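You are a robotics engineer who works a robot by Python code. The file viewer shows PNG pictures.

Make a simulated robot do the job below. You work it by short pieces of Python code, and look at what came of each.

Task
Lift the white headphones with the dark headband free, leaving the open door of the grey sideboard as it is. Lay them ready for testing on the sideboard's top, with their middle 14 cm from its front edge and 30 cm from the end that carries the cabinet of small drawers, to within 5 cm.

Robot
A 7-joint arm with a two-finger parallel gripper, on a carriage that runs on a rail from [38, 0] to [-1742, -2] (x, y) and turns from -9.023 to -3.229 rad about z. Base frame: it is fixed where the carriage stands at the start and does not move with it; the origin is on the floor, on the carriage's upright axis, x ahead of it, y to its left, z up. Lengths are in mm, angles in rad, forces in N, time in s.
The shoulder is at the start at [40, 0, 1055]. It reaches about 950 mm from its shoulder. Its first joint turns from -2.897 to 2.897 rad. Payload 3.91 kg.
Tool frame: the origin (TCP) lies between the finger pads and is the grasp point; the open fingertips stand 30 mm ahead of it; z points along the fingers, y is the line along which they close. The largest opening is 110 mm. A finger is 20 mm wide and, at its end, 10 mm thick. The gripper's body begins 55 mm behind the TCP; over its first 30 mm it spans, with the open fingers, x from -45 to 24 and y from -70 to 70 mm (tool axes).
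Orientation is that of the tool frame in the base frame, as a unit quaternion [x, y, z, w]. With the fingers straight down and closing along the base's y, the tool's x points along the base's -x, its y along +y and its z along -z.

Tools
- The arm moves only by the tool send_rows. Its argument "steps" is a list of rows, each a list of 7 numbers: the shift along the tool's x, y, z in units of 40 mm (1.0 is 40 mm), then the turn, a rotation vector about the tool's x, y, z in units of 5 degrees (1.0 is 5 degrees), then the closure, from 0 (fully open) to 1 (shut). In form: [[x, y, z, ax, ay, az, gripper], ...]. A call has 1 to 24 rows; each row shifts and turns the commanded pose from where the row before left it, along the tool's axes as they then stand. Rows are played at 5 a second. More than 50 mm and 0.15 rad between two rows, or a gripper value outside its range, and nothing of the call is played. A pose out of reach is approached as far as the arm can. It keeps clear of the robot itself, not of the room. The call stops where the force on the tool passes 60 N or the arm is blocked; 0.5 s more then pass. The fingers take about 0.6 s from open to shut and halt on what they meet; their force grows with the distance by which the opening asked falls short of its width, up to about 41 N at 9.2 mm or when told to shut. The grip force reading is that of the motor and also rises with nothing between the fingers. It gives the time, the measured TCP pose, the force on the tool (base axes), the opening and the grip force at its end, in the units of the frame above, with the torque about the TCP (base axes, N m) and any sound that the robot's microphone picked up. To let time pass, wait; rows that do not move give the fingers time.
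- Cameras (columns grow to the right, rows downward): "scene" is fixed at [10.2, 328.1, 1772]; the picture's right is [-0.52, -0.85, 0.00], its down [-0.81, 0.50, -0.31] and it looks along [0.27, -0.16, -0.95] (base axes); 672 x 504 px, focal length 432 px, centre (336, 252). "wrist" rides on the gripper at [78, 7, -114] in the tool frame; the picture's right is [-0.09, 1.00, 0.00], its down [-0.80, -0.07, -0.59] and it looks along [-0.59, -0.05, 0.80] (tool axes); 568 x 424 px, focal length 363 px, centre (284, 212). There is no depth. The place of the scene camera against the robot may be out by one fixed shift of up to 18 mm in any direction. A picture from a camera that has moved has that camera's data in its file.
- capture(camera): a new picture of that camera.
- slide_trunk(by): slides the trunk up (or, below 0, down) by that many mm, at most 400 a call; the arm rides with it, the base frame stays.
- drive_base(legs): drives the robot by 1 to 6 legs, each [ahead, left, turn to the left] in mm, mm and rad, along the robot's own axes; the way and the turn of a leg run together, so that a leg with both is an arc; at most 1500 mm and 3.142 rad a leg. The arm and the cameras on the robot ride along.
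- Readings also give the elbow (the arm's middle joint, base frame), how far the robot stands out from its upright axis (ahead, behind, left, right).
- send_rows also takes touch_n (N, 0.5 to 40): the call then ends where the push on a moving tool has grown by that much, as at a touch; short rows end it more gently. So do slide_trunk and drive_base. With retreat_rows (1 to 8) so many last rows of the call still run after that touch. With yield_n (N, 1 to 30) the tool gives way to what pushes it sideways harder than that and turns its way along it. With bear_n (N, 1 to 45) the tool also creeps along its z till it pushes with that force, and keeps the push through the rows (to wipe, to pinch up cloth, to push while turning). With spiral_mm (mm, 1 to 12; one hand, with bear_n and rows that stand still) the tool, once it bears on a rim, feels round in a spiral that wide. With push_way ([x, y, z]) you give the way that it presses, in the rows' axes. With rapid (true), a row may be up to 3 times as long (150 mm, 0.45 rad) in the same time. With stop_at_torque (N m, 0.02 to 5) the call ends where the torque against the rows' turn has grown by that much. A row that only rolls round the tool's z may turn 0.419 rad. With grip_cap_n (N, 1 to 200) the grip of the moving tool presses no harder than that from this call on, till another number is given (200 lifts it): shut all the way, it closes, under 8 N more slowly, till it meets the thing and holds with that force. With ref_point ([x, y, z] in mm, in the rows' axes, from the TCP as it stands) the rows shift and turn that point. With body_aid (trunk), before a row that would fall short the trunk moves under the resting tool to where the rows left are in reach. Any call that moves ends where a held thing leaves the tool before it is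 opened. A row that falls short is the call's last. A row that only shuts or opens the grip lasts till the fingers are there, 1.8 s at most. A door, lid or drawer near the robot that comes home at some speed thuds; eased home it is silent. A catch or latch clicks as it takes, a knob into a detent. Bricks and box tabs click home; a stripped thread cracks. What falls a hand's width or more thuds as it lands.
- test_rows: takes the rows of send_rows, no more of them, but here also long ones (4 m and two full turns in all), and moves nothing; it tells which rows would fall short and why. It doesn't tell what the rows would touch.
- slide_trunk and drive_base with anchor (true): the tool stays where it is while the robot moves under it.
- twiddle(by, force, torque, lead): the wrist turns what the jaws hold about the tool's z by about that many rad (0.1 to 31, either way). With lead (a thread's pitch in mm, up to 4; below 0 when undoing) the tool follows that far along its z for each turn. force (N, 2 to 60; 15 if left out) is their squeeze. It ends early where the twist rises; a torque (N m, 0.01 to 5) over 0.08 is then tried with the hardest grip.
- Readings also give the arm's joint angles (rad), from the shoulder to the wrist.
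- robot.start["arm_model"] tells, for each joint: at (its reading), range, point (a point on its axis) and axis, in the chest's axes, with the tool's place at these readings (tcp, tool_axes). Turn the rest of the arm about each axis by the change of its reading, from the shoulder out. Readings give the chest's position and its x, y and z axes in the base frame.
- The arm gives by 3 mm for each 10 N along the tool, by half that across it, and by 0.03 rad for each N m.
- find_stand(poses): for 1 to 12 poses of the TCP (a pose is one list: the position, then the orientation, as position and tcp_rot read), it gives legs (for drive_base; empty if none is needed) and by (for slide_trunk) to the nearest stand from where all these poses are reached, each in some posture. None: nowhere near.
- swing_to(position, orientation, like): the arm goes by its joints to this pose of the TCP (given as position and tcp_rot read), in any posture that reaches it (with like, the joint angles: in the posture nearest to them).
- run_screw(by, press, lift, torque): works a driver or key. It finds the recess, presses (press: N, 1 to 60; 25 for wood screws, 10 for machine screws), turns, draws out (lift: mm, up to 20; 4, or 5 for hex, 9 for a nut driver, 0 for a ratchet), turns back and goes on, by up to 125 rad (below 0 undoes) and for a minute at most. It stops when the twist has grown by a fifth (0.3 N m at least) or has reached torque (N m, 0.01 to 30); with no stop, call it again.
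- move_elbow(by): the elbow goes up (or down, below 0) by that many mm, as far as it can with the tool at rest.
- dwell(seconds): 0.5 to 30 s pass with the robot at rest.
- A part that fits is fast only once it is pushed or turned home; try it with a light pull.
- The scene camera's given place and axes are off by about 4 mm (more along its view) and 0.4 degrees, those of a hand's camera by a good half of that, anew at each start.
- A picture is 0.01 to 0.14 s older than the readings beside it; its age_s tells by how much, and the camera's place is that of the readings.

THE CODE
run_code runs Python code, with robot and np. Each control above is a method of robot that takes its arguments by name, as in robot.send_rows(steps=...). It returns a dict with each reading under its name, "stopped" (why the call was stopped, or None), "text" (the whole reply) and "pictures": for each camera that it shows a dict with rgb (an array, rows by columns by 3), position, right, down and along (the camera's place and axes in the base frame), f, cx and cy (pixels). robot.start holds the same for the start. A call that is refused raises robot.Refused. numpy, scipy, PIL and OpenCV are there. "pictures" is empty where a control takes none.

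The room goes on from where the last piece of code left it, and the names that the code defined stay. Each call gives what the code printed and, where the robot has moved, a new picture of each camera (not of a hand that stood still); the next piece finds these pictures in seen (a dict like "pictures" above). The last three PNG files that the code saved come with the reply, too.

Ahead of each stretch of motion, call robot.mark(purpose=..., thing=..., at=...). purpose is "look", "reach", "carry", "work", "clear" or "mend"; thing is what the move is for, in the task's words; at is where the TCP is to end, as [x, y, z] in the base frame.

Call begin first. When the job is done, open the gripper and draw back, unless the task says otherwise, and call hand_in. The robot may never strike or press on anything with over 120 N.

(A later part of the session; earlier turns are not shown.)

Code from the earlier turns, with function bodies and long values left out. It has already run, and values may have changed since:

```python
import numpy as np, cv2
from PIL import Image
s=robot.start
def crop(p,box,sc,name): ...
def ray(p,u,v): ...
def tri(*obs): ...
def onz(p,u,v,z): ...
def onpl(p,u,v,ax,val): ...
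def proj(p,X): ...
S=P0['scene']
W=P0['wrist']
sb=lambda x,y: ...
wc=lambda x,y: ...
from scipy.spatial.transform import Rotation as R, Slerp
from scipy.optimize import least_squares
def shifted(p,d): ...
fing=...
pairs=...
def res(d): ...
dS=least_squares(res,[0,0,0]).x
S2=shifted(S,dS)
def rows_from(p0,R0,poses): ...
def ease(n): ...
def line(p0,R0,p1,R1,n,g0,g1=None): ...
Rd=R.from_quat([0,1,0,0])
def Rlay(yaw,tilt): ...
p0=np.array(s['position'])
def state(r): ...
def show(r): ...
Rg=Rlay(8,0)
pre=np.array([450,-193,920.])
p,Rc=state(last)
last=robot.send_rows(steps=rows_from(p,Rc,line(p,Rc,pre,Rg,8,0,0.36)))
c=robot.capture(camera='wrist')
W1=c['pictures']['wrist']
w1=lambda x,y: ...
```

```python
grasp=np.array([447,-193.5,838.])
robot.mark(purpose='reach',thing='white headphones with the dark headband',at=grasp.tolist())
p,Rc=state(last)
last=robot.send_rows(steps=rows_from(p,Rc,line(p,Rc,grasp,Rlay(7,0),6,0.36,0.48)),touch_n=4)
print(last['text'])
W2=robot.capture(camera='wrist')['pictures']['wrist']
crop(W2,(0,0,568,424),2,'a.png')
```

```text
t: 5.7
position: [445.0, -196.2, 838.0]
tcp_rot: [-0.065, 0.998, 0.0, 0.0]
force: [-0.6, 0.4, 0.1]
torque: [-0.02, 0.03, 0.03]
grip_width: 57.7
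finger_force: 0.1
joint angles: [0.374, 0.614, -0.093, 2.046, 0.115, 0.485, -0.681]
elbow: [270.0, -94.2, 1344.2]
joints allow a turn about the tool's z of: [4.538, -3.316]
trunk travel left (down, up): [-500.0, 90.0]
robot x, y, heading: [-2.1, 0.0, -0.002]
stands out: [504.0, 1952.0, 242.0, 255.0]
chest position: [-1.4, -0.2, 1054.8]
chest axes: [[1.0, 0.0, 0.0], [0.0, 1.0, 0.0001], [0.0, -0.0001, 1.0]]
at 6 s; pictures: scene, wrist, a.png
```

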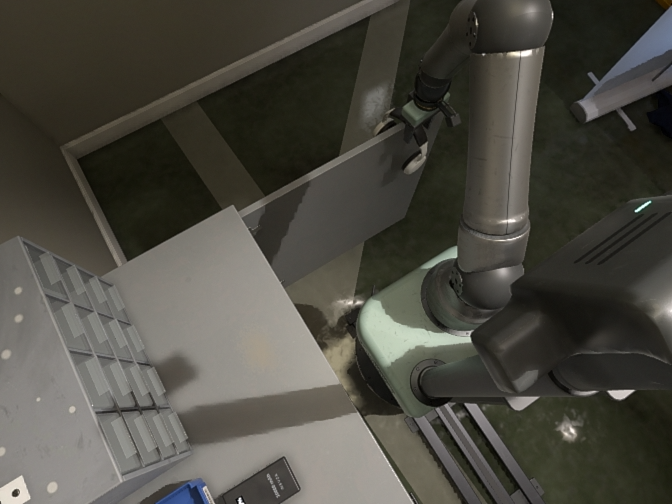

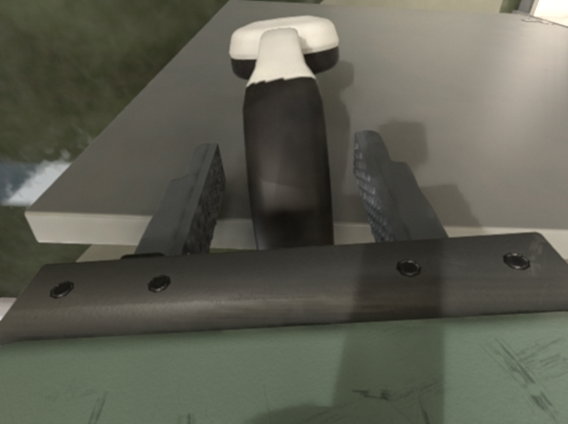

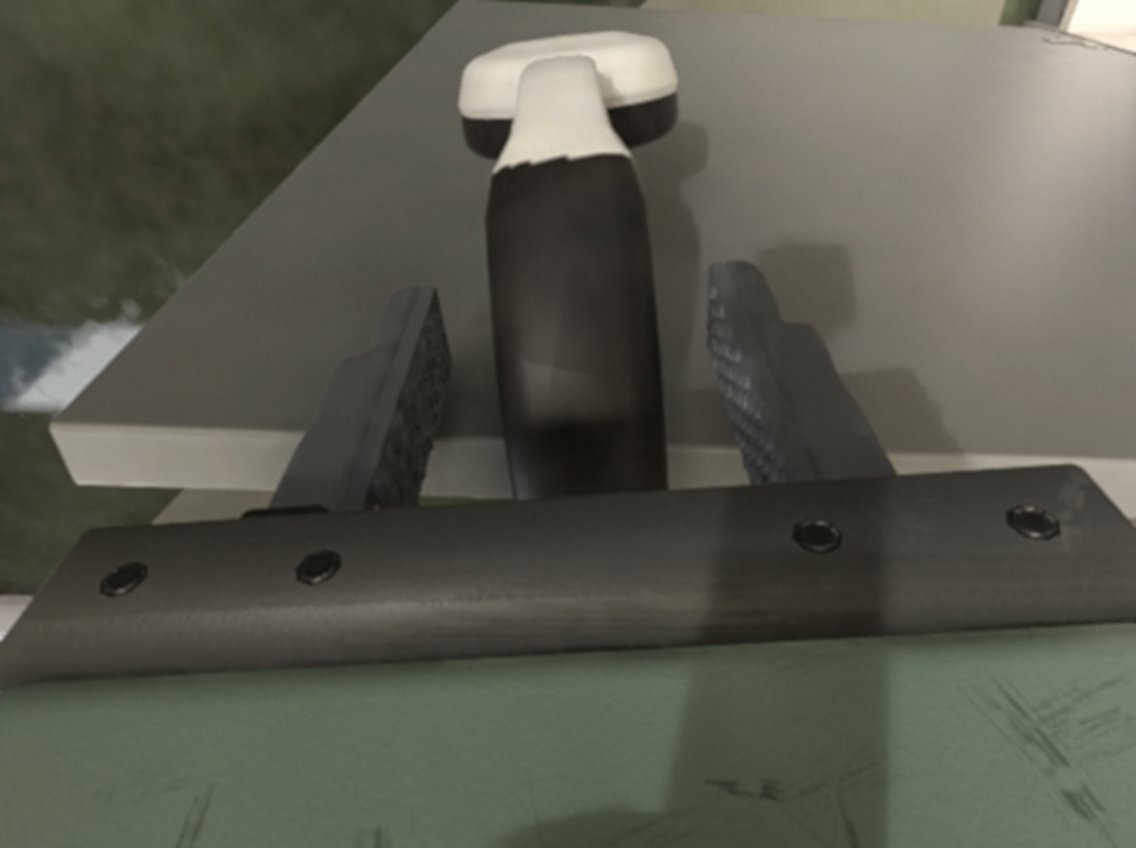

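```python
print('cupL',tri((W1,235.6,25.6),(W2,230.5,59)),'cupR',tri((W1,322.4,15.6),(W2,338.5,45)))
print('door',tri((W,110.4,84),(W1,88.2,123.3),(W2,25.5,211.5)))
# commanded pose, as the rows left it
pm,Rm=state(dict(position=[451.8,-189.8,918.3],tcp_rot=[-0.068,0.998,-0.001,0.001]))
cp=pre+Rg.apply(Rm.inv().apply(grasp-pm)); cR=Rg*Rm.inv()*Rlay(7,0)
print(cp,cR.as_quat())
robot.mark(purpose='reach',thing='white headphones with the dark headband',at=cp.tolist())
last=robot.send_rows(steps=[[0,0,0,0,0,0,0.62],[0,0,0,0,0,0,0.72],[0,0,0,0,0,0,1]])
print(last['text'])
```

```text
cupL (array([ 432.2, -233. ,  695.2]), [0.2, 0.2]) cupR (array([ 422.6, -160.2,  685.3]), [0.2, 0.2])
door (array([ 467.4, -308.9,  824.3]), [0.4, 0.5, 0.1])
[ 445.04159847 -196.56843398  839.70367049] [-6.28271018e-02  9.98023425e-01  9.90923296e-04 -1.00837087e-03]
t: 6.9
position: [445.0, -196.2, 837.9]
tcp_rot: [-0.065, 0.998, 0.0, 0.0]
force: [-0.9, -0.1, -0.2]
mean force: [0.17, -0.14, -0.01]
torque: [0.06, -0.01, 0.03]
grip_width: 33.3
finger_force: 39.8
joint angles: [0.374, 0.614, -0.093, 2.046, 0.115, 0.485, -0.681]
elbow: [268.2, -93.0, 1344.5]
joints allow a turn about the tool's z of: [4.538, -3.316]
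trunk travel left (down, up): [-500.0, 90.0]
robot x, y, heading: [-2.1, 0.0, -0.002]
stands out: [504.0, 1952.0, 242.0, 255.0]
chest position: [-1.4, -0.1, 1054.8]
chest axes: [[1.0, 0.0, 0.0], [0.0, 1.0, 0.0], [0.0, 0.0, 1.0]]
at 7 s; pictures: scene, wrist
```

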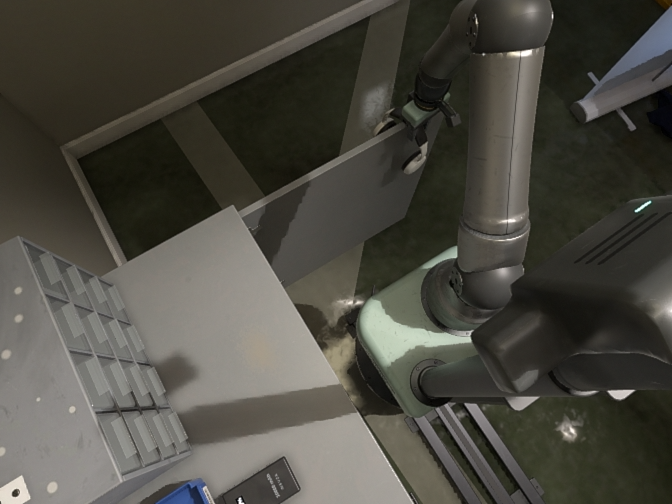

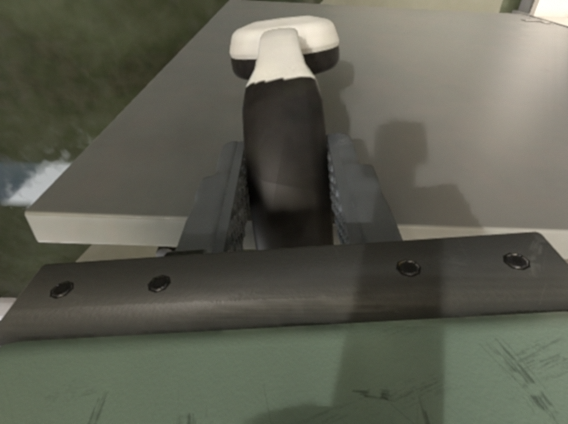

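```python
def go(poses,**kw):
    global cp,cR,last
    last=robot.send_rows(steps=rows_from(cp,cR,poses),**kw)
    if last['stopped']: cp,cR=state(last)
    else: cp,cR=np.array(poses[-1][0],float),poses[-1][1]
    print(last['text']);print('cmd',cp.round(1))
up=cp+[0,0,235]
robot.mark(purpose='carry',thing='white headphones with the dark headband',at=up.tolist())
go(line(cp,cR,up,cR,13,1))
W3=robot.capture(camera='wrist')['pictures']['wrist'];S3=shifted(robot.capture(camera='scene')['pictures']['scene'],dS)
def gam(p,g=0.6): return {'rgb':np.clip(255*(p['rgb']/255.)**g,0,255).astype(np.uint8)}
crop(gam(S3),(360,10,490,150),7,'a.png')
```

```text
t: 10.0
position: [445.3, -196.2, 1073.5]
tcp_rot: [-0.066, 0.998, 0.0, -0.001]
force: [0.4, -0.1, -2.2]
torque: [0.02, 0.11, -0.03]
grip_width: 33.3
finger_force: 40.8
joint angles: [0.332, 0.215, -0.138, 1.861, 0.031, 1.072, -0.611]
elbow: [148.0, -40.3, 1416.2]
joints allow a turn about the tool's z of: [4.538, -2.443]
trunk travel left (down, up): [-500.0, 90.0]
robot x, y, heading: [-2.1, 0.0, -0.002]
stands out: [501.0, 1952.0, 242.0, 255.0]
chest position: [-1.3, -0.1, 1054.8]
chest axes: [[1.0, 0.0, -0.0001], [0.0, 1.0, 0.0], [0.0001, 0.0, 1.0]]
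cmd [ 445.  -196.6 1074.7]
at 10 s; pictures: scene, wrist, a.png
```

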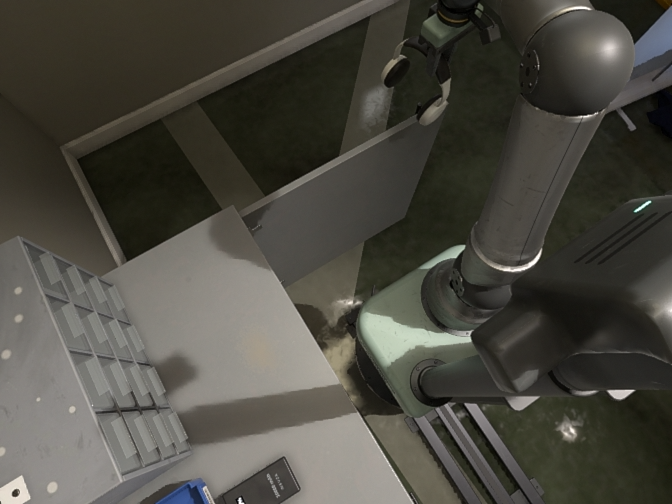

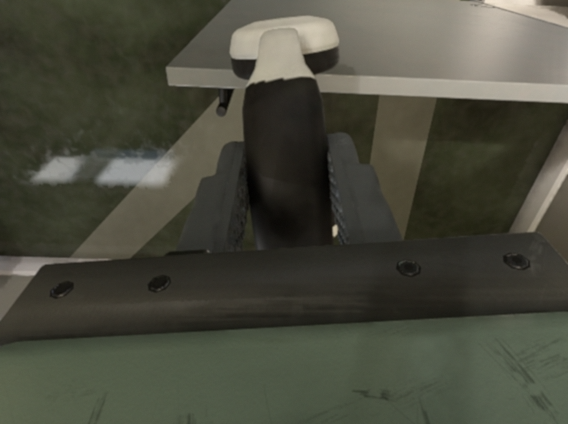

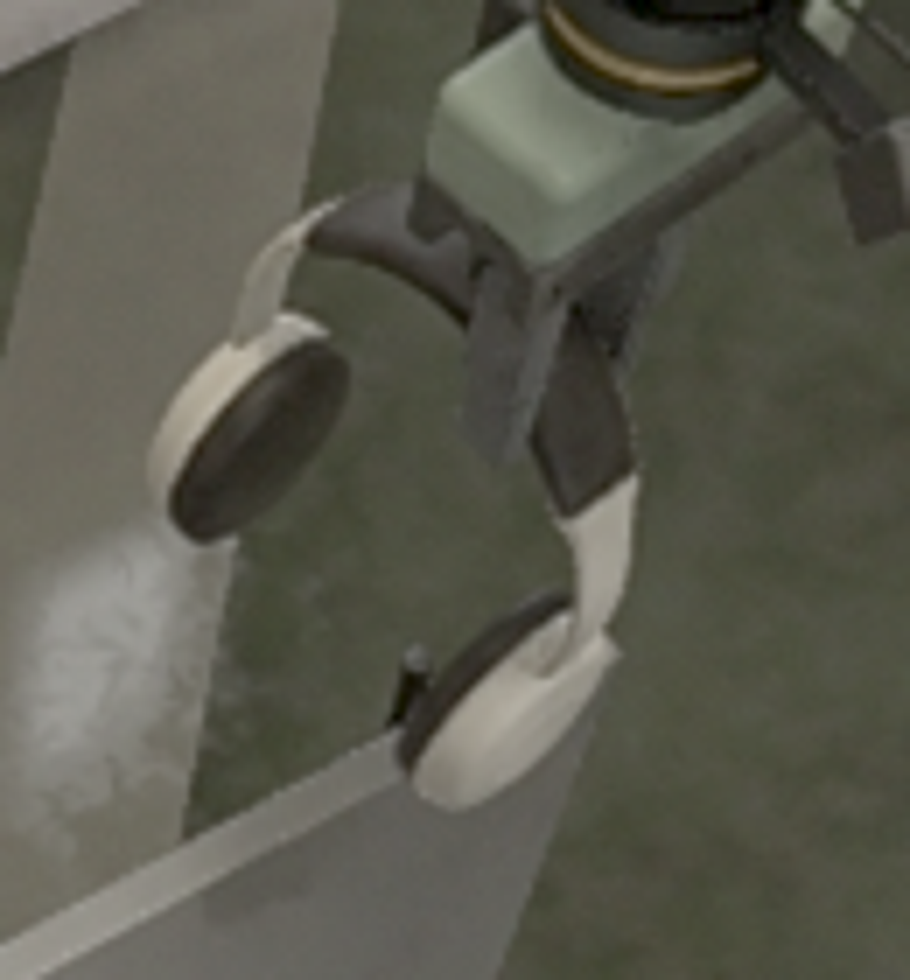

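```python
print('door corner now',onz(W3,166.5,67,824.5))
p3,R3=state(last)
pg,Rgm=np.array([445.0,-196.2,838.0]),R.from_quat([-0.065,0.998,0,0])
for n,X in dict(cupL=[432.2,-233,695.2],cupR=[422.6,-160.2,685.3],bn=[416.5,-198.7,790],bf=[535,-181,808]).items(): print(n,Rgm.inv().apply(np.array(X)-pg).round(1))
def ontool(p,u,v,pt,Rt,y=0):
    o,d=ray(p,u,v);o=Rt.inv().apply(o-pt);d=Rt.inv().apply(d);return (o+d*(y-o[1])/d[1]).round(1)
for n,q in dict(farcush=(262,440),nearshell=(520,725),farstem=(255,340),nearstem=(595,640)).items(): print(n,ontool(S3,360+q[0]/7,10+q[1]/7,p3,R3,2))
a=np.linspace(0,2*np.pi,24,endpoint=False)
def cup(cx,cz,sl): return np.c_[cx+sl*42*np.cos(a),2+36.5*np.sin(a),cz+42*np.cos(a)]
b=np.linspace(-1.6,1.6,17)
model=np.r_[cup(17.5,148,-0.35),cup(-95,143,0.3),np.c_[-33+76*np.sin(b),0*b,82-76*np.cos(b)]]
def overlay(p,pts,box,sc,name):
    im=Image.fromarray(gam(p)['rgb']).crop(box);im=np.array(im.resize((im.width*sc,im.height*sc),Image.BICUBIC))
    for u,v in proj(p,pts): cv2.circle(im,(int((u-box[0])*sc),int((v-box[1])*sc)),3,(255,0,0),-1)
    Image.fromarray(im).save(name)
overlay(S3,p3+R3.apply(model),(360,10,490,150),7,'a.png')
ZT=850
cor=onz(S2,233,205,ZT);f1=onz(S2,297.1,310,ZT);print('corner',cor,'front',f1)
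target=np.array([cor[0]-300,f1[1]+140,ZT]);print('target',target)
YAW=60;Rl=Rlay(YAW,72);mid=np.array([-36,2,97.])
lay=target-Rl.apply(mid);lay[2]=ZT-Rl.apply(model)[:,2].min();print('lay',lay)
above=lay+[0,0,40]
sl=Slerp([0,1],R.concatenate([cR,Rl]));carry=[]
for t in ease(22):
    q=cp+(above-cp)*t;q[2]=cp[2]+(above[2]-cp[2])*t**3+25*np.sin(np.pi*t);q[0]+=30*np.sin(np.pi*t)
    Rq=sl(min(t,1));carry.append((q,Rq,1));m=q+Rq.apply(model)
    print(q.round(),m.min(0).round(),m.max(0).round())
rw=np.array(rows_from(cp,cR,carry));print(np.linalg.norm(rw[:,:3],axis=1).max()*40,np.radians(np.linalg.norm(rw[:,3:6],axis=1).max()*5))
print(robot.test_rows(steps=rows_from(cp,cR,carry+[(lay-[0,0,20],Rl,1)]))['text'])
```

```text
door corner now [ 465.9 -307.7  824.5]
cupL [ 17.5 -34.8 142.8]
cupR [ 17.5  38.6 152.7]
bn [28.6  1.2 48. ]
bf [-91.2   3.4  30. ]
farcush [-101.6    2.   135.3]
nearshell [ 29.8   2.  150.9]
farstem [-112.3    2.    98.8]
nearstem [45.2  2.  91.6]
corner [491.7 304.6 850. ] front [199.2 300.7 850. ]
target [191.7 440.7 850. ]
lay [254.12822618 363.08782743 930.72226731]
[ 445. -194. 1075.] [ 401. -229.  885.] [ 552. -142. 1069.]
[ 443. -185. 1076.] [ 399. -218.  886.] [ 550. -130. 1070.]
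[ 441. -171. 1078.] [ 395. -201.  889.] [ 545. -111. 1071.]
[ 437. -152. 1081.] [ 390. -177.  892.] [ 539.  -84. 1073.]
[ 433. -128. 1084.] [ 383. -148.  896.] [ 531.  -51. 1076.]
[ 428. -100. 1087.] [ 375. -113.  899.] [ 522.  -13. 1078.]
[ 421.  -68. 1090.] [365. -74. 904.] [ 510.   31. 1081.]
[ 413.  -33. 1092.] [349. -33. 909.] [ 496.   77. 1083.]
[ 404.    4. 1092.] [331.   5. 914.] [ 480.  126. 1083.]
[ 392.   43. 1091.] [310.  44. 918.] [ 462.  176. 1082.]
[ 380.   83. 1087.] [286.  84. 921.] [ 442.  225. 1078.]
[ 365.  123. 1080.] [261. 123. 923.] [ 421.  273. 1071.]
[ 350.  162. 1070.] [236. 161. 923.] [ 399.  319. 1062.]
[ 334.  200. 1058.] [210. 198. 922.] [ 377.  360. 1051.]
[ 318.  235. 1044.] [185. 232. 919.] [ 356.  398. 1038.]
[ 303.  267. 1029.] [162. 263. 914.] [ 336.  431. 1023.]
[ 289.  295. 1014.] [142. 290. 909.] [ 319.  460. 1009.]
[ 277.  319. 1000.] [125. 313. 904.] [304. 483. 996.]
[267. 338. 988.] [112. 332. 899.] [292. 501. 985.]
[260. 352. 979.] [102. 345. 895.] [283. 514. 976.]
[256. 360. 973.] [ 96. 353. 891.] [278. 522. 971.]
[254. 363. 971.] [ 94. 356. 890.] [276. 524. 969.]
43.086485636113665 0.10803046128034907
every row is in reach
at 10 s; pictures: scene, wrist, a.png
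```

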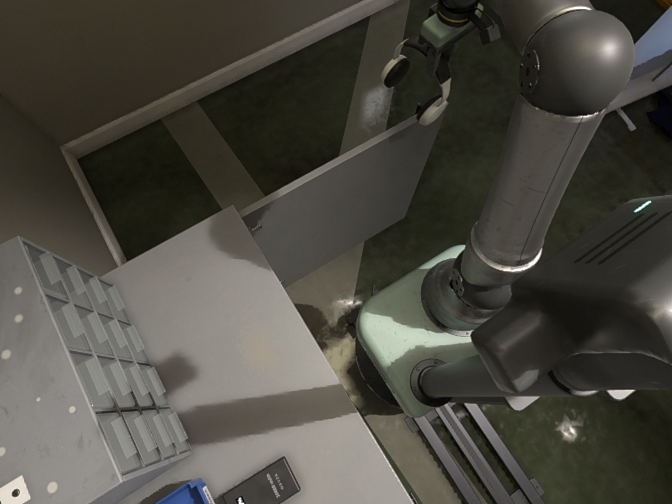

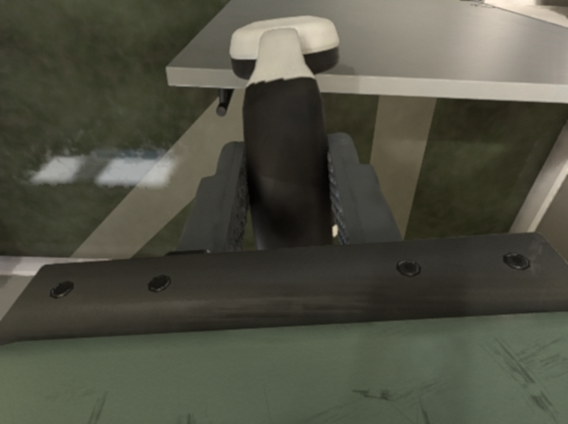

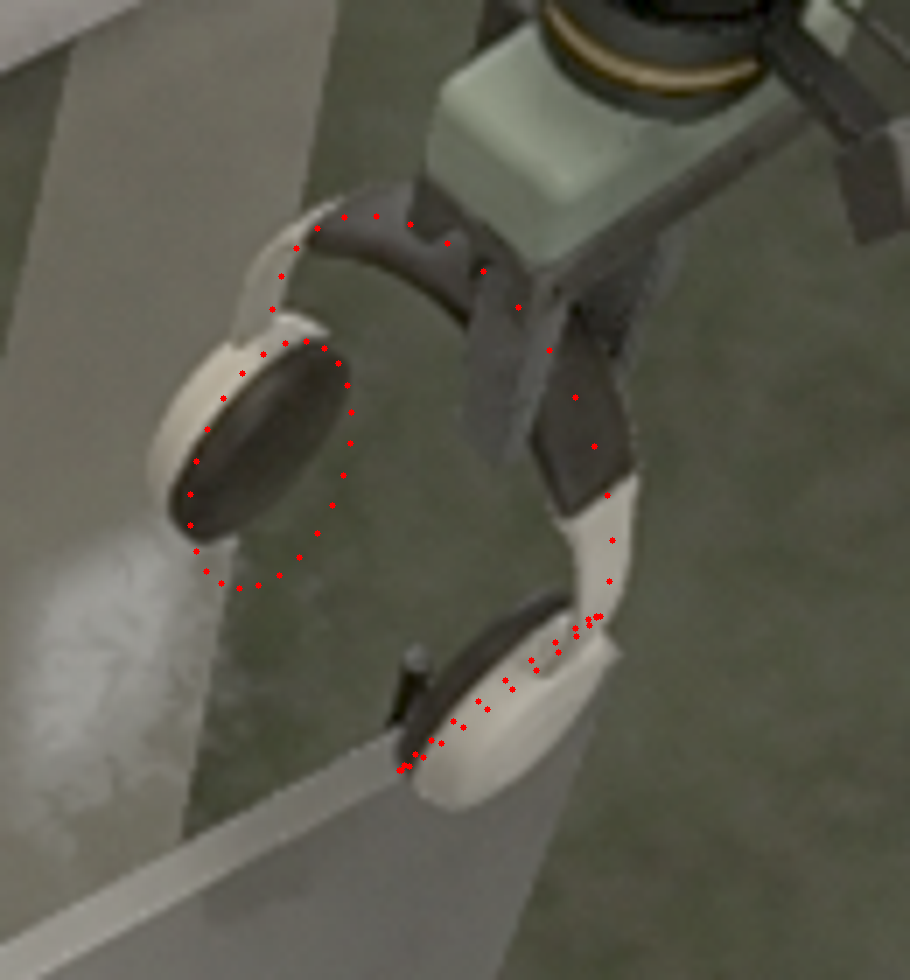

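```python
model=np.r_[cup(19,147,-0.33),cup(-108,131,0.12),np.c_[-36+78*np.sin(b),0*b,84-78*np.cos(b)]]
Rl=Rlay(YAW,72)*R.from_euler('z',2,degrees=True);mid=np.array([-40,2,92.])
lay=target-Rl.apply(mid);lay[2]=ZT-Rl.apply(model)[:,2].min();print('lay',lay)
above=lay+[0,0,40]
sl=Slerp([0,1],R.concatenate([cR,Rl]));carry=[]
for t in ease(23):
    q=cp+(above-cp)*t;q[2]=cp[2]+(above[2]-cp[2])*t**3+20*np.sin(np.pi*t);q[0]+=30*np.sin(np.pi*t)
    carry.append((q,sl(min(t,1)),1))
robot.mark(purpose='carry',thing='white headphones with the dark headband',at=lay.tolist())
go(carry)
W4=robot.capture(camera='wrist')['pictures']['wrist'];S4=shifted(robot.capture(camera='scene')['pictures']['scene'],dS)
p4,R4=state(last)
overlay(S4,np.r_[p4+R4.apply(model),[target]],(170,230,370,430),5,'a.png')
crop(W4,(0,0,568,424),2,'b.png')
```

```text
lay [247.61340123 362.17790077 929.88241177]
t: 15.4
position: [248.1, 360.7, 968.1]
tcp_rot: [-0.391, 0.707, 0.507, -0.302]
force: [0.2, -0.7, -2.3]
torque: [-0.2, -0.16, 0.02]
grip_width: 33.3
finger_force: 40.0
joint angles: [-0.23, 0.709, 0.466, 2.014, 0.871, 1.271, -0.958]
elbow: [302.9, 78.9, 1319.5]
joints allow a turn about the tool's z of: [4.189, -3.665]
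trunk travel left (down, up): [-500.0, 90.0]
robot x, y, heading: [-2.1, 0.0, -0.002]
stands out: [478.0, 1952.0, 388.0, 209.0]
chest position: [-1.3, -0.1, 1054.6]
chest axes: [[1.0, 0.0, -0.0001], [0.0, 1.0, 0.0], [0.0001, 0.0, 1.0]]
cmd [247.6 362.2 969.9]
at 15 s; pictures: scene, wrist, a.png, b.png
```

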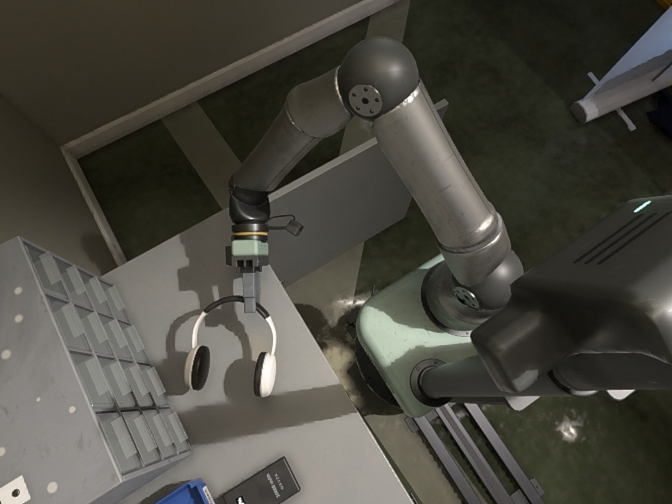

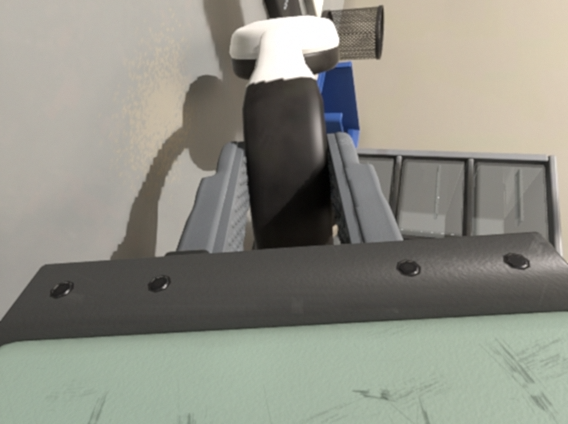

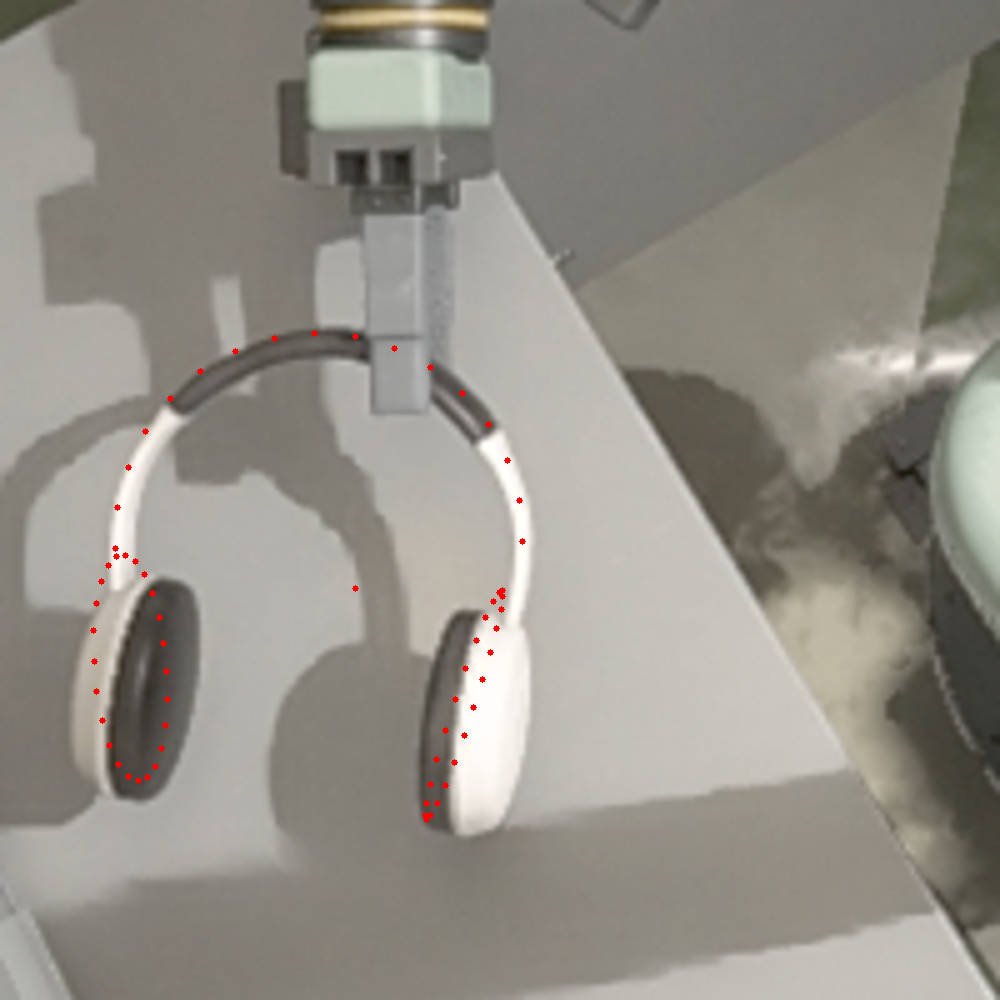

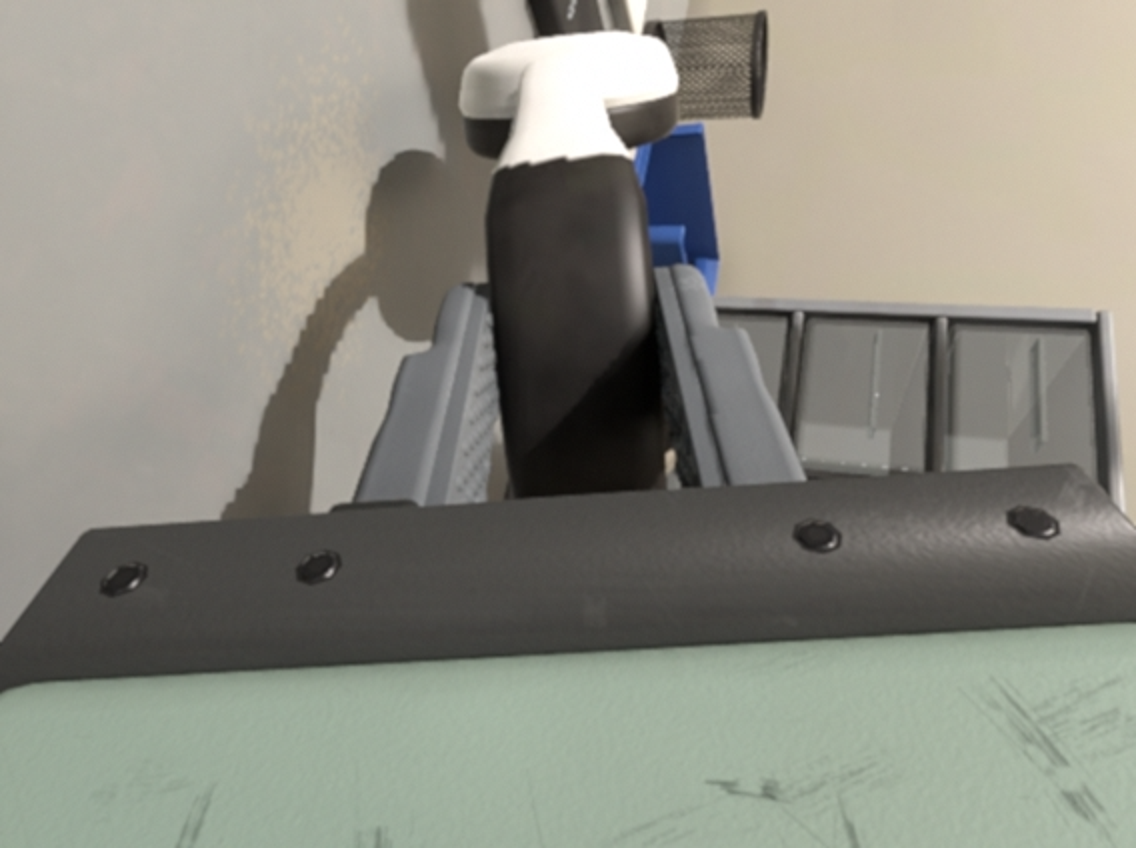

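```python
robot.mark(purpose='carry',thing='white headphones with the dark headband',at=lay.tolist())
dz=np.cumsum([5,5,5,5,4,3,2.5,2,2,2,2,2,2,2,2,2,2,2])
go([(above-[0,0,d],Rl,1) for d in dz],touch_n=2)
W5=robot.capture(camera='wrist')['pictures']['wrist']
crop(W5,(0,0,568,424),2,'b.png')
p5,R5=state(last);m=p5+R5.apply(model);print(m[:24,2].min(),m[24:48,2].min())
```

```text
t: 18.4
position: [247.8, 362.4, 932.5]
tcp_rot: [-0.391, 0.708, 0.504, -0.303]
force: [0.1, 1.0, -1.8]
torque: [-0.16, -0.08, -0.01]
grip_width: 33.3
finger_force: 40.6
joint angles: [-0.243, 0.796, 0.45, 1.997, 0.853, 1.223, -1.002]
elbow: [324.0, 84.8, 1295.9]
joints allow a turn about the tool's z of: [4.189, -3.491]
trunk travel left (down, up): [-499.0, 91.0]
robot x, y, heading: [-2.1, 0.0, -0.002]
stands out: [480.0, 1952.0, 390.0, 209.0]
chest position: [-1.4, -0.0, 1054.6]
chest axes: [[1.0, 0.0, 0.0], [0.0, 1.0, -0.0001], [0.0, 0.0001, 1.0]]
stopped in row 13: the force on the tool changed by as much as was asked; the commanded pose now lies on the row's line, as far along as the tool got
cmd [247.8 362.4 932.5]
852.7474552229265 853.4165727603918
at 18 s; pictures: scene, wrist, b.png
```

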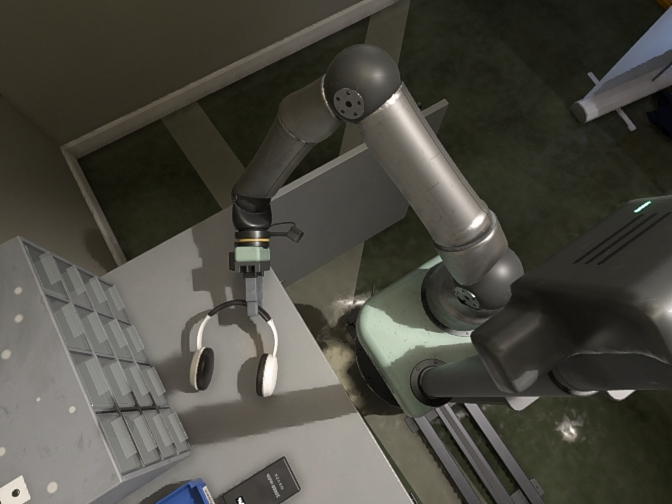

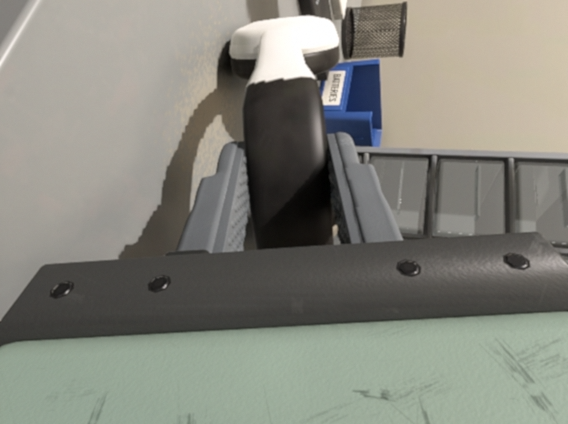

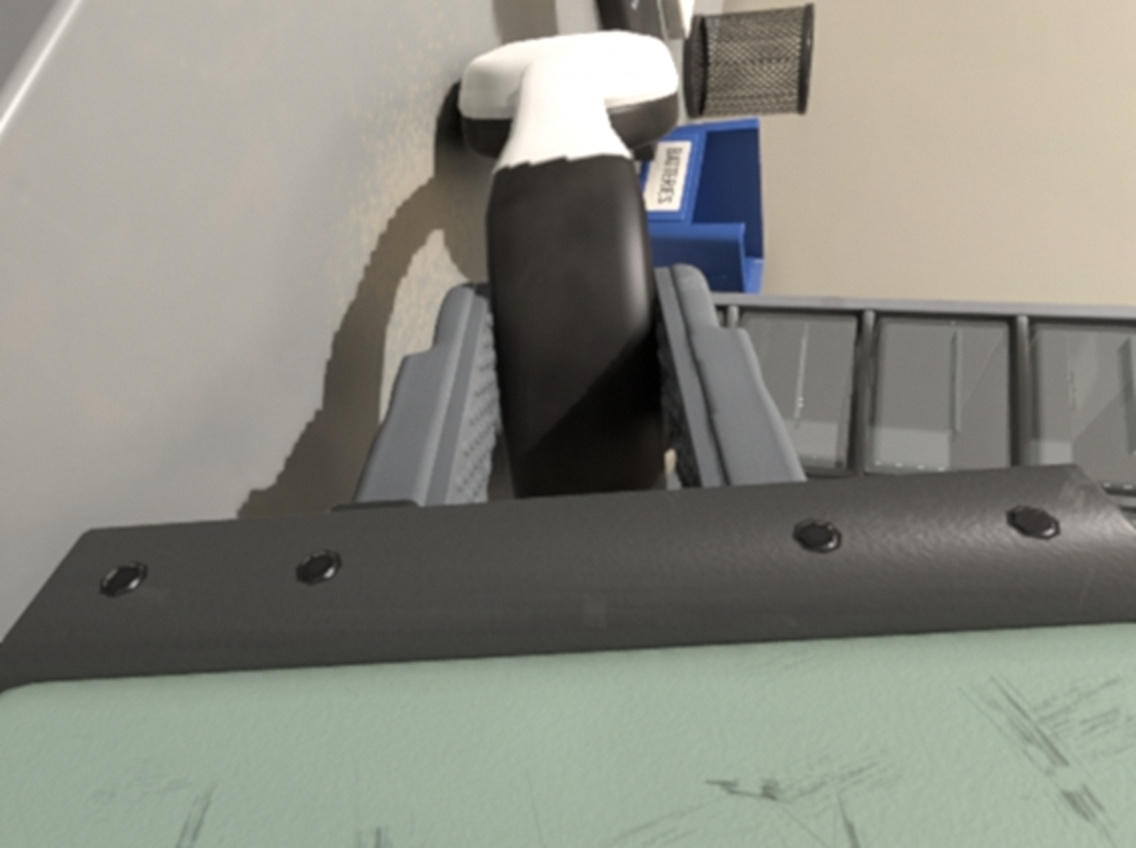

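```python
cp=np.array([above[0],above[1],932.5]);cR=Rl
end=cp-[0,0,7.5]
robot.mark(purpose='carry',thing='white headphones with the dark headband',at=end.tolist())
ws=[32,40,48,56,64,72,80,88,95,101]
zs=[0,0,0.5,1.5,2.5,3.5,4.7,6,7,7.5]
go([(cp-[0,0,z],Rl,1-w/110) for z,w in zip(zs,ws)])
W6=robot.capture(camera='wrist')['pictures']['wrist'];S6=shifted(robot.capture(camera='scene')['pictures']['scene'],dS)
crop(W6,(0,0,568,424),2,'b.png');overlay(S6,[target+[0,0,30]],(170,230,370,430),5,'a.png')
```

```text
t: 20.9
position: [248.4, 360.6, 924.4]
tcp_rot: [-0.392, 0.707, 0.506, -0.301]
force: [-0.2, 0.2, -0.5]
torque: [0.0, 0.0, 0.01]
grip_width: 100.7
finger_force: 0.3
joint angles: [-0.243, 0.815, 0.447, 1.997, 0.85, 1.211, -1.019]
elbow: [327.3, 87.2, 1291.2]
joints allow a turn about the tool's z of: [4.189, -3.491]
trunk travel left (down, up): [-499.0, 91.0]
robot x, y, heading: [-2.1, 0.0, -0.002]
stands out: [480.0, 1952.0, 394.0, 209.0]
chest position: [-1.3, -0.1, 1054.6]
chest axes: [[1.0, 0.0, -0.0001], [0.0, 1.0, 0.0], [0.0001, 0.0, 1.0]]
cmd [247.6 362.2 925. ]
at 21 s; pictures: scene, wrist, b.png, a.png
```

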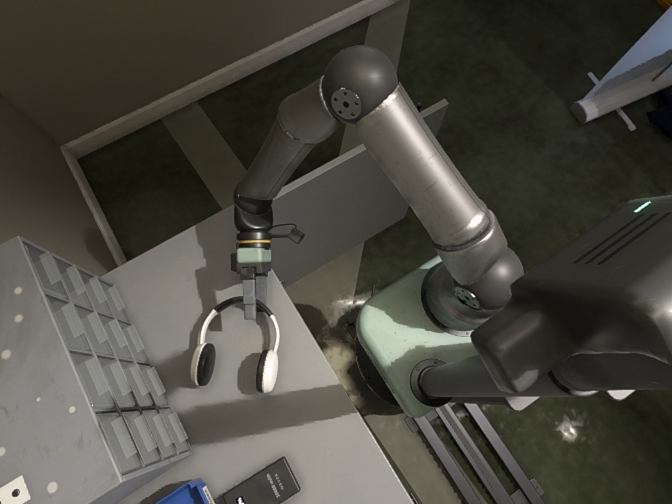

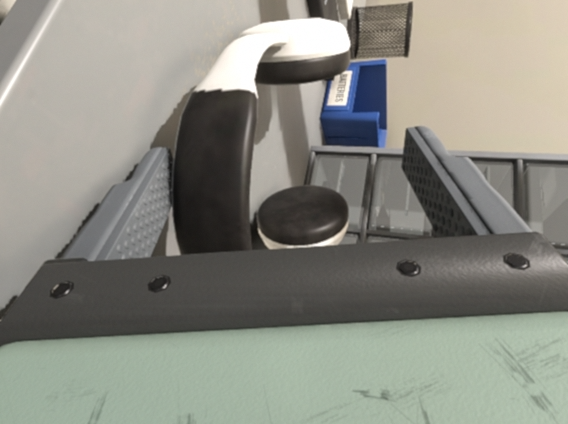

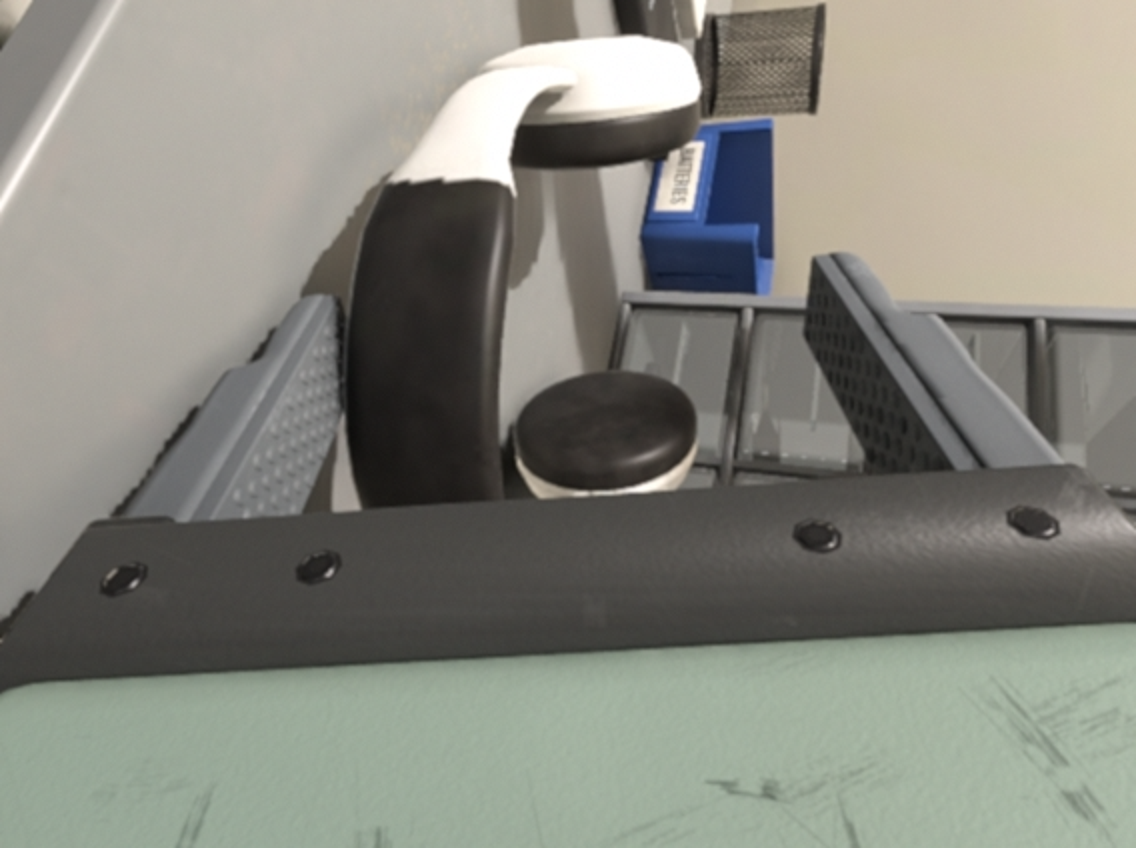

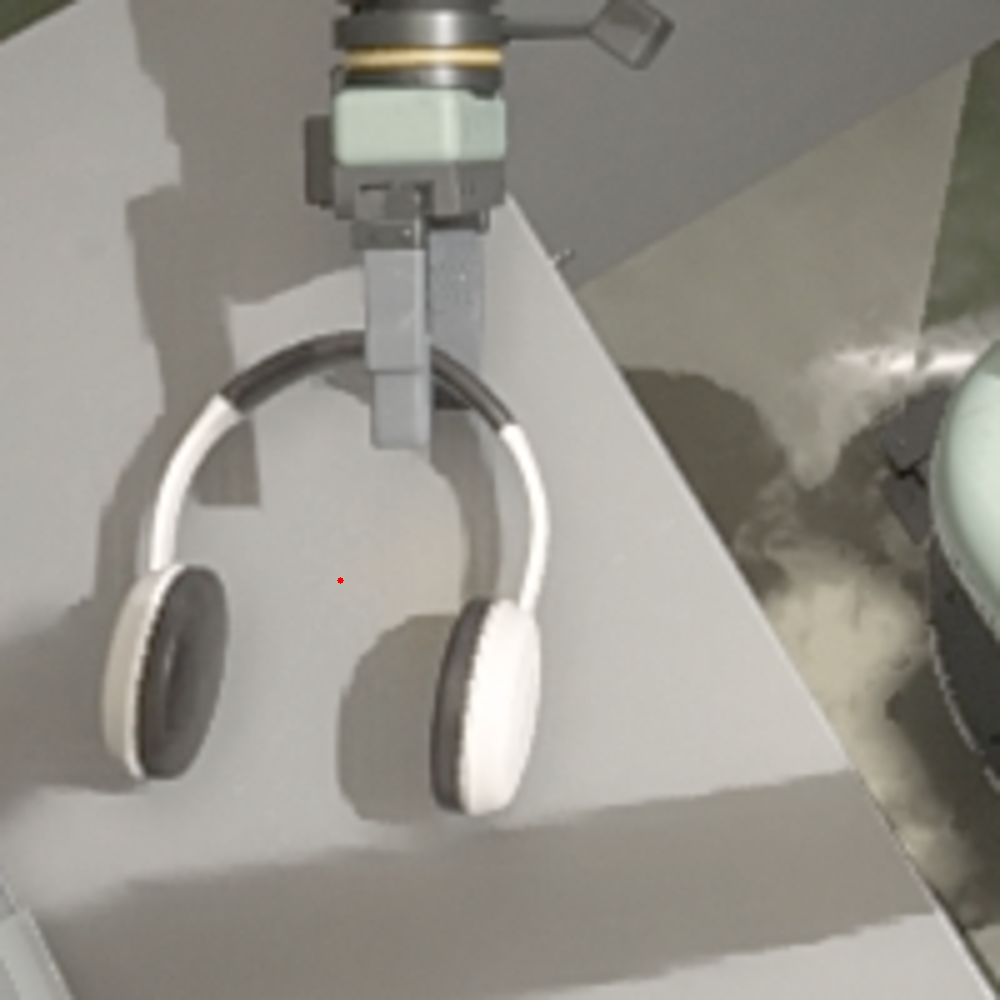

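```python
tipT=np.array([0,-60.5,30.]);tip0=cp+cR.apply(tipT)
h=R.from_euler('z',YAW,degrees=True).apply([0,1,0])
poses=[]
for t in ease(9):
    Rq=Rlay(YAW,72-10*t)*R.from_euler('z',2,degrees=True)
    poses.append((tip0-h*55*t+[0,0,2*t]-Rq.apply(tipT),Rq,1-101/110))
print(robot.test_rows(steps=rows_from(cp,cR,poses))['text'])
robot.mark(purpose='clear',thing='white headphones with the dark headband',at=poses[-1][0].tolist())
go(poses)
S7=shifted(robot.capture(camera='scene')['pictures']['scene'],dS)
overlay(S7,[target+[0,0,30]],(170,230,370,430),5,'a.png')
```

```text
every row is in reach
t: 23.0
position: [286.2, 341.0, 926.9]
tcp_rot: [-0.416, 0.75, 0.441, -0.265]
force: [-0.1, -0.4, -0.6]
torque: [0.03, 0.03, 0.01]
grip_width: 100.7
finger_force: 0.2
joint angles: [-0.25, 0.733, 0.382, 1.957, 0.744, 1.194, -0.944]
elbow: [308.1, 83.0, 1313.9]
joints allow a turn about the tool's z of: [4.189, -3.491]
trunk travel left (down, up): [-499.0, 91.0]
robot x, y, heading: [-2.1, 0.0, -0.002]
stands out: [504.0, 1952.0, 378.0, 209.0]
chest position: [-1.5, -0.1, 1054.6]
chest axes: [[1.0, 0.0, 0.0001], [0.0, 1.0, 0.0], [-0.0001, 0.0, 1.0]]
cmd [285.1 340.6 927.7]
at 23 s; pictures: scene, wrist, a.png
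```

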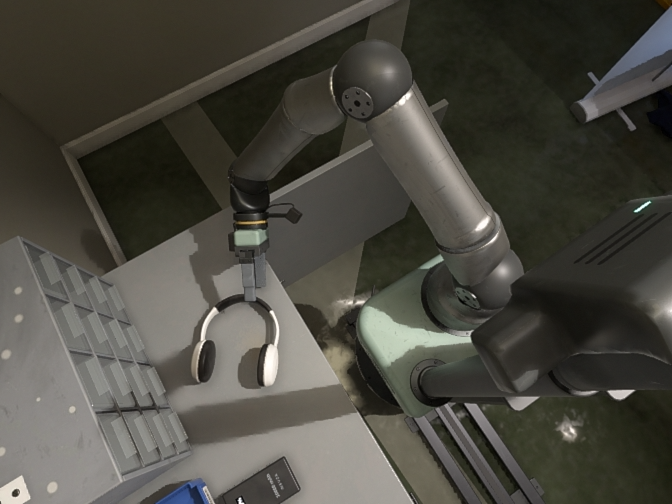

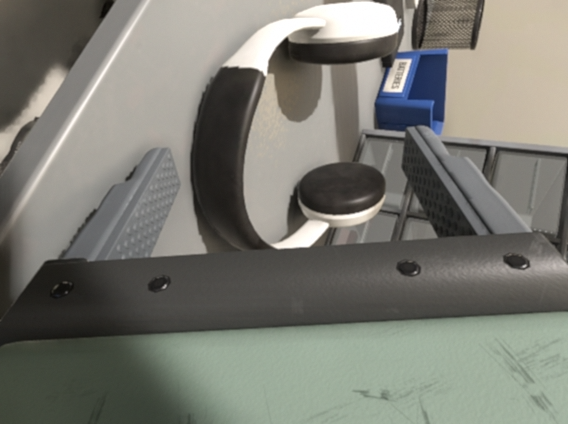

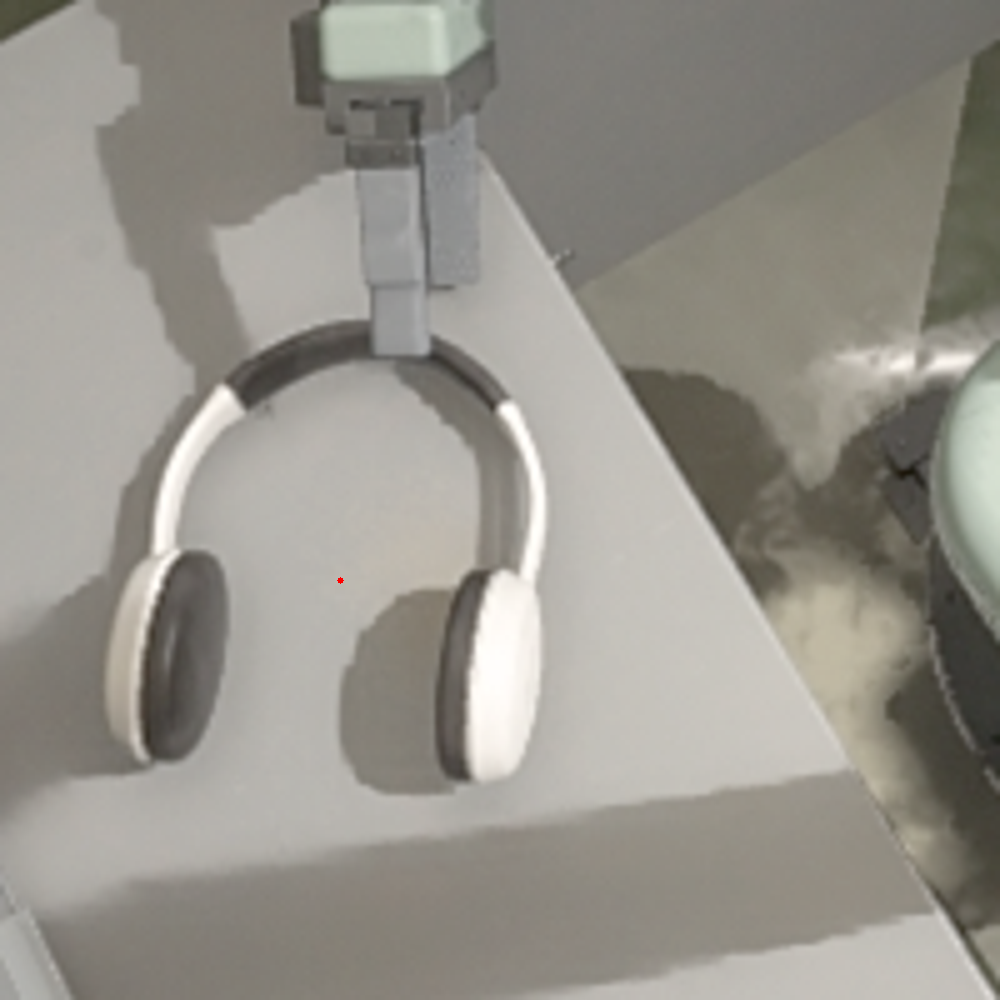

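```python
endp=cp-h*55+[0,0,140];Re=Rlay(YAW,45)
poses=line(cp,cR,endp,Re,8,1-101/110,0)
print(robot.test_rows(steps=rows_from(cp,cR,poses))['text'])
robot.mark(purpose='clear',thing='white headphones with the dark headband',at=endp.tolist())
go(poses)
S8=shifted(robot.capture(camera='scene')['pictures']['scene'],dS)
overlay(S8,[target+[0,0,30]],(170,230,370,430),5,'a.png')
f=lambda x,y,z:onz(S8,170+x/5,230+y/5,z)
apex=f(375,322,868);cl=f(160,760,887);cr=f(480,782,887)
midp=(apex+(cl+cr)/2)/2
print('middle',midp,'from end',cor[0]-midp[0],'from front',midp[1]-f1[1])
A=np.array(Image.fromarray(gam(S)['rgb']).crop((220,80,470,300)).resize((750,660)));B=np.array(Image.fromarray(gam(S8)['rgb']).crop((220,80,470,300)).resize((750,660)))
Image.fromarray(np.hstack([A,B])).save('b.png')
```

```text
every row is in reach
t: 25.1
position: [332.3, 313.2, 1067.8]
tcp_rot: [-0.461, 0.799, 0.332, -0.195]
force: [-0.2, 0.8, -0.3]
torque: [0.02, 0.01, -0.01]
grip_width: 107.5
finger_force: 0.1
joint angles: [-0.243, 0.387, 0.346, 1.84, 0.572, 1.377, -0.702]
elbow: [208.4, 55.5, 1393.5]
joints allow a turn about the tool's z of: [3.84, -3.84]
trunk travel left (down, up): [-499.0, 91.0]
robot x, y, heading: [-2.1, 0.0, -0.002]
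stands out: [519.0, 1952.0, 355.0, 209.0]
chest position: [-1.4, -0.1, 1054.6]
chest axes: [[1.0, 0.0, 0.0], [0.0, 1.0, 0.0], [0.0, 0.0, 1.0]]
cmd [ 332.7  313.1 1067.7]
middle [206.2  429.85 877.5 ] from end 285.5 from front 129.15000000000003
at 25 s; pictures: scene, wrist, a.png, b.png
```

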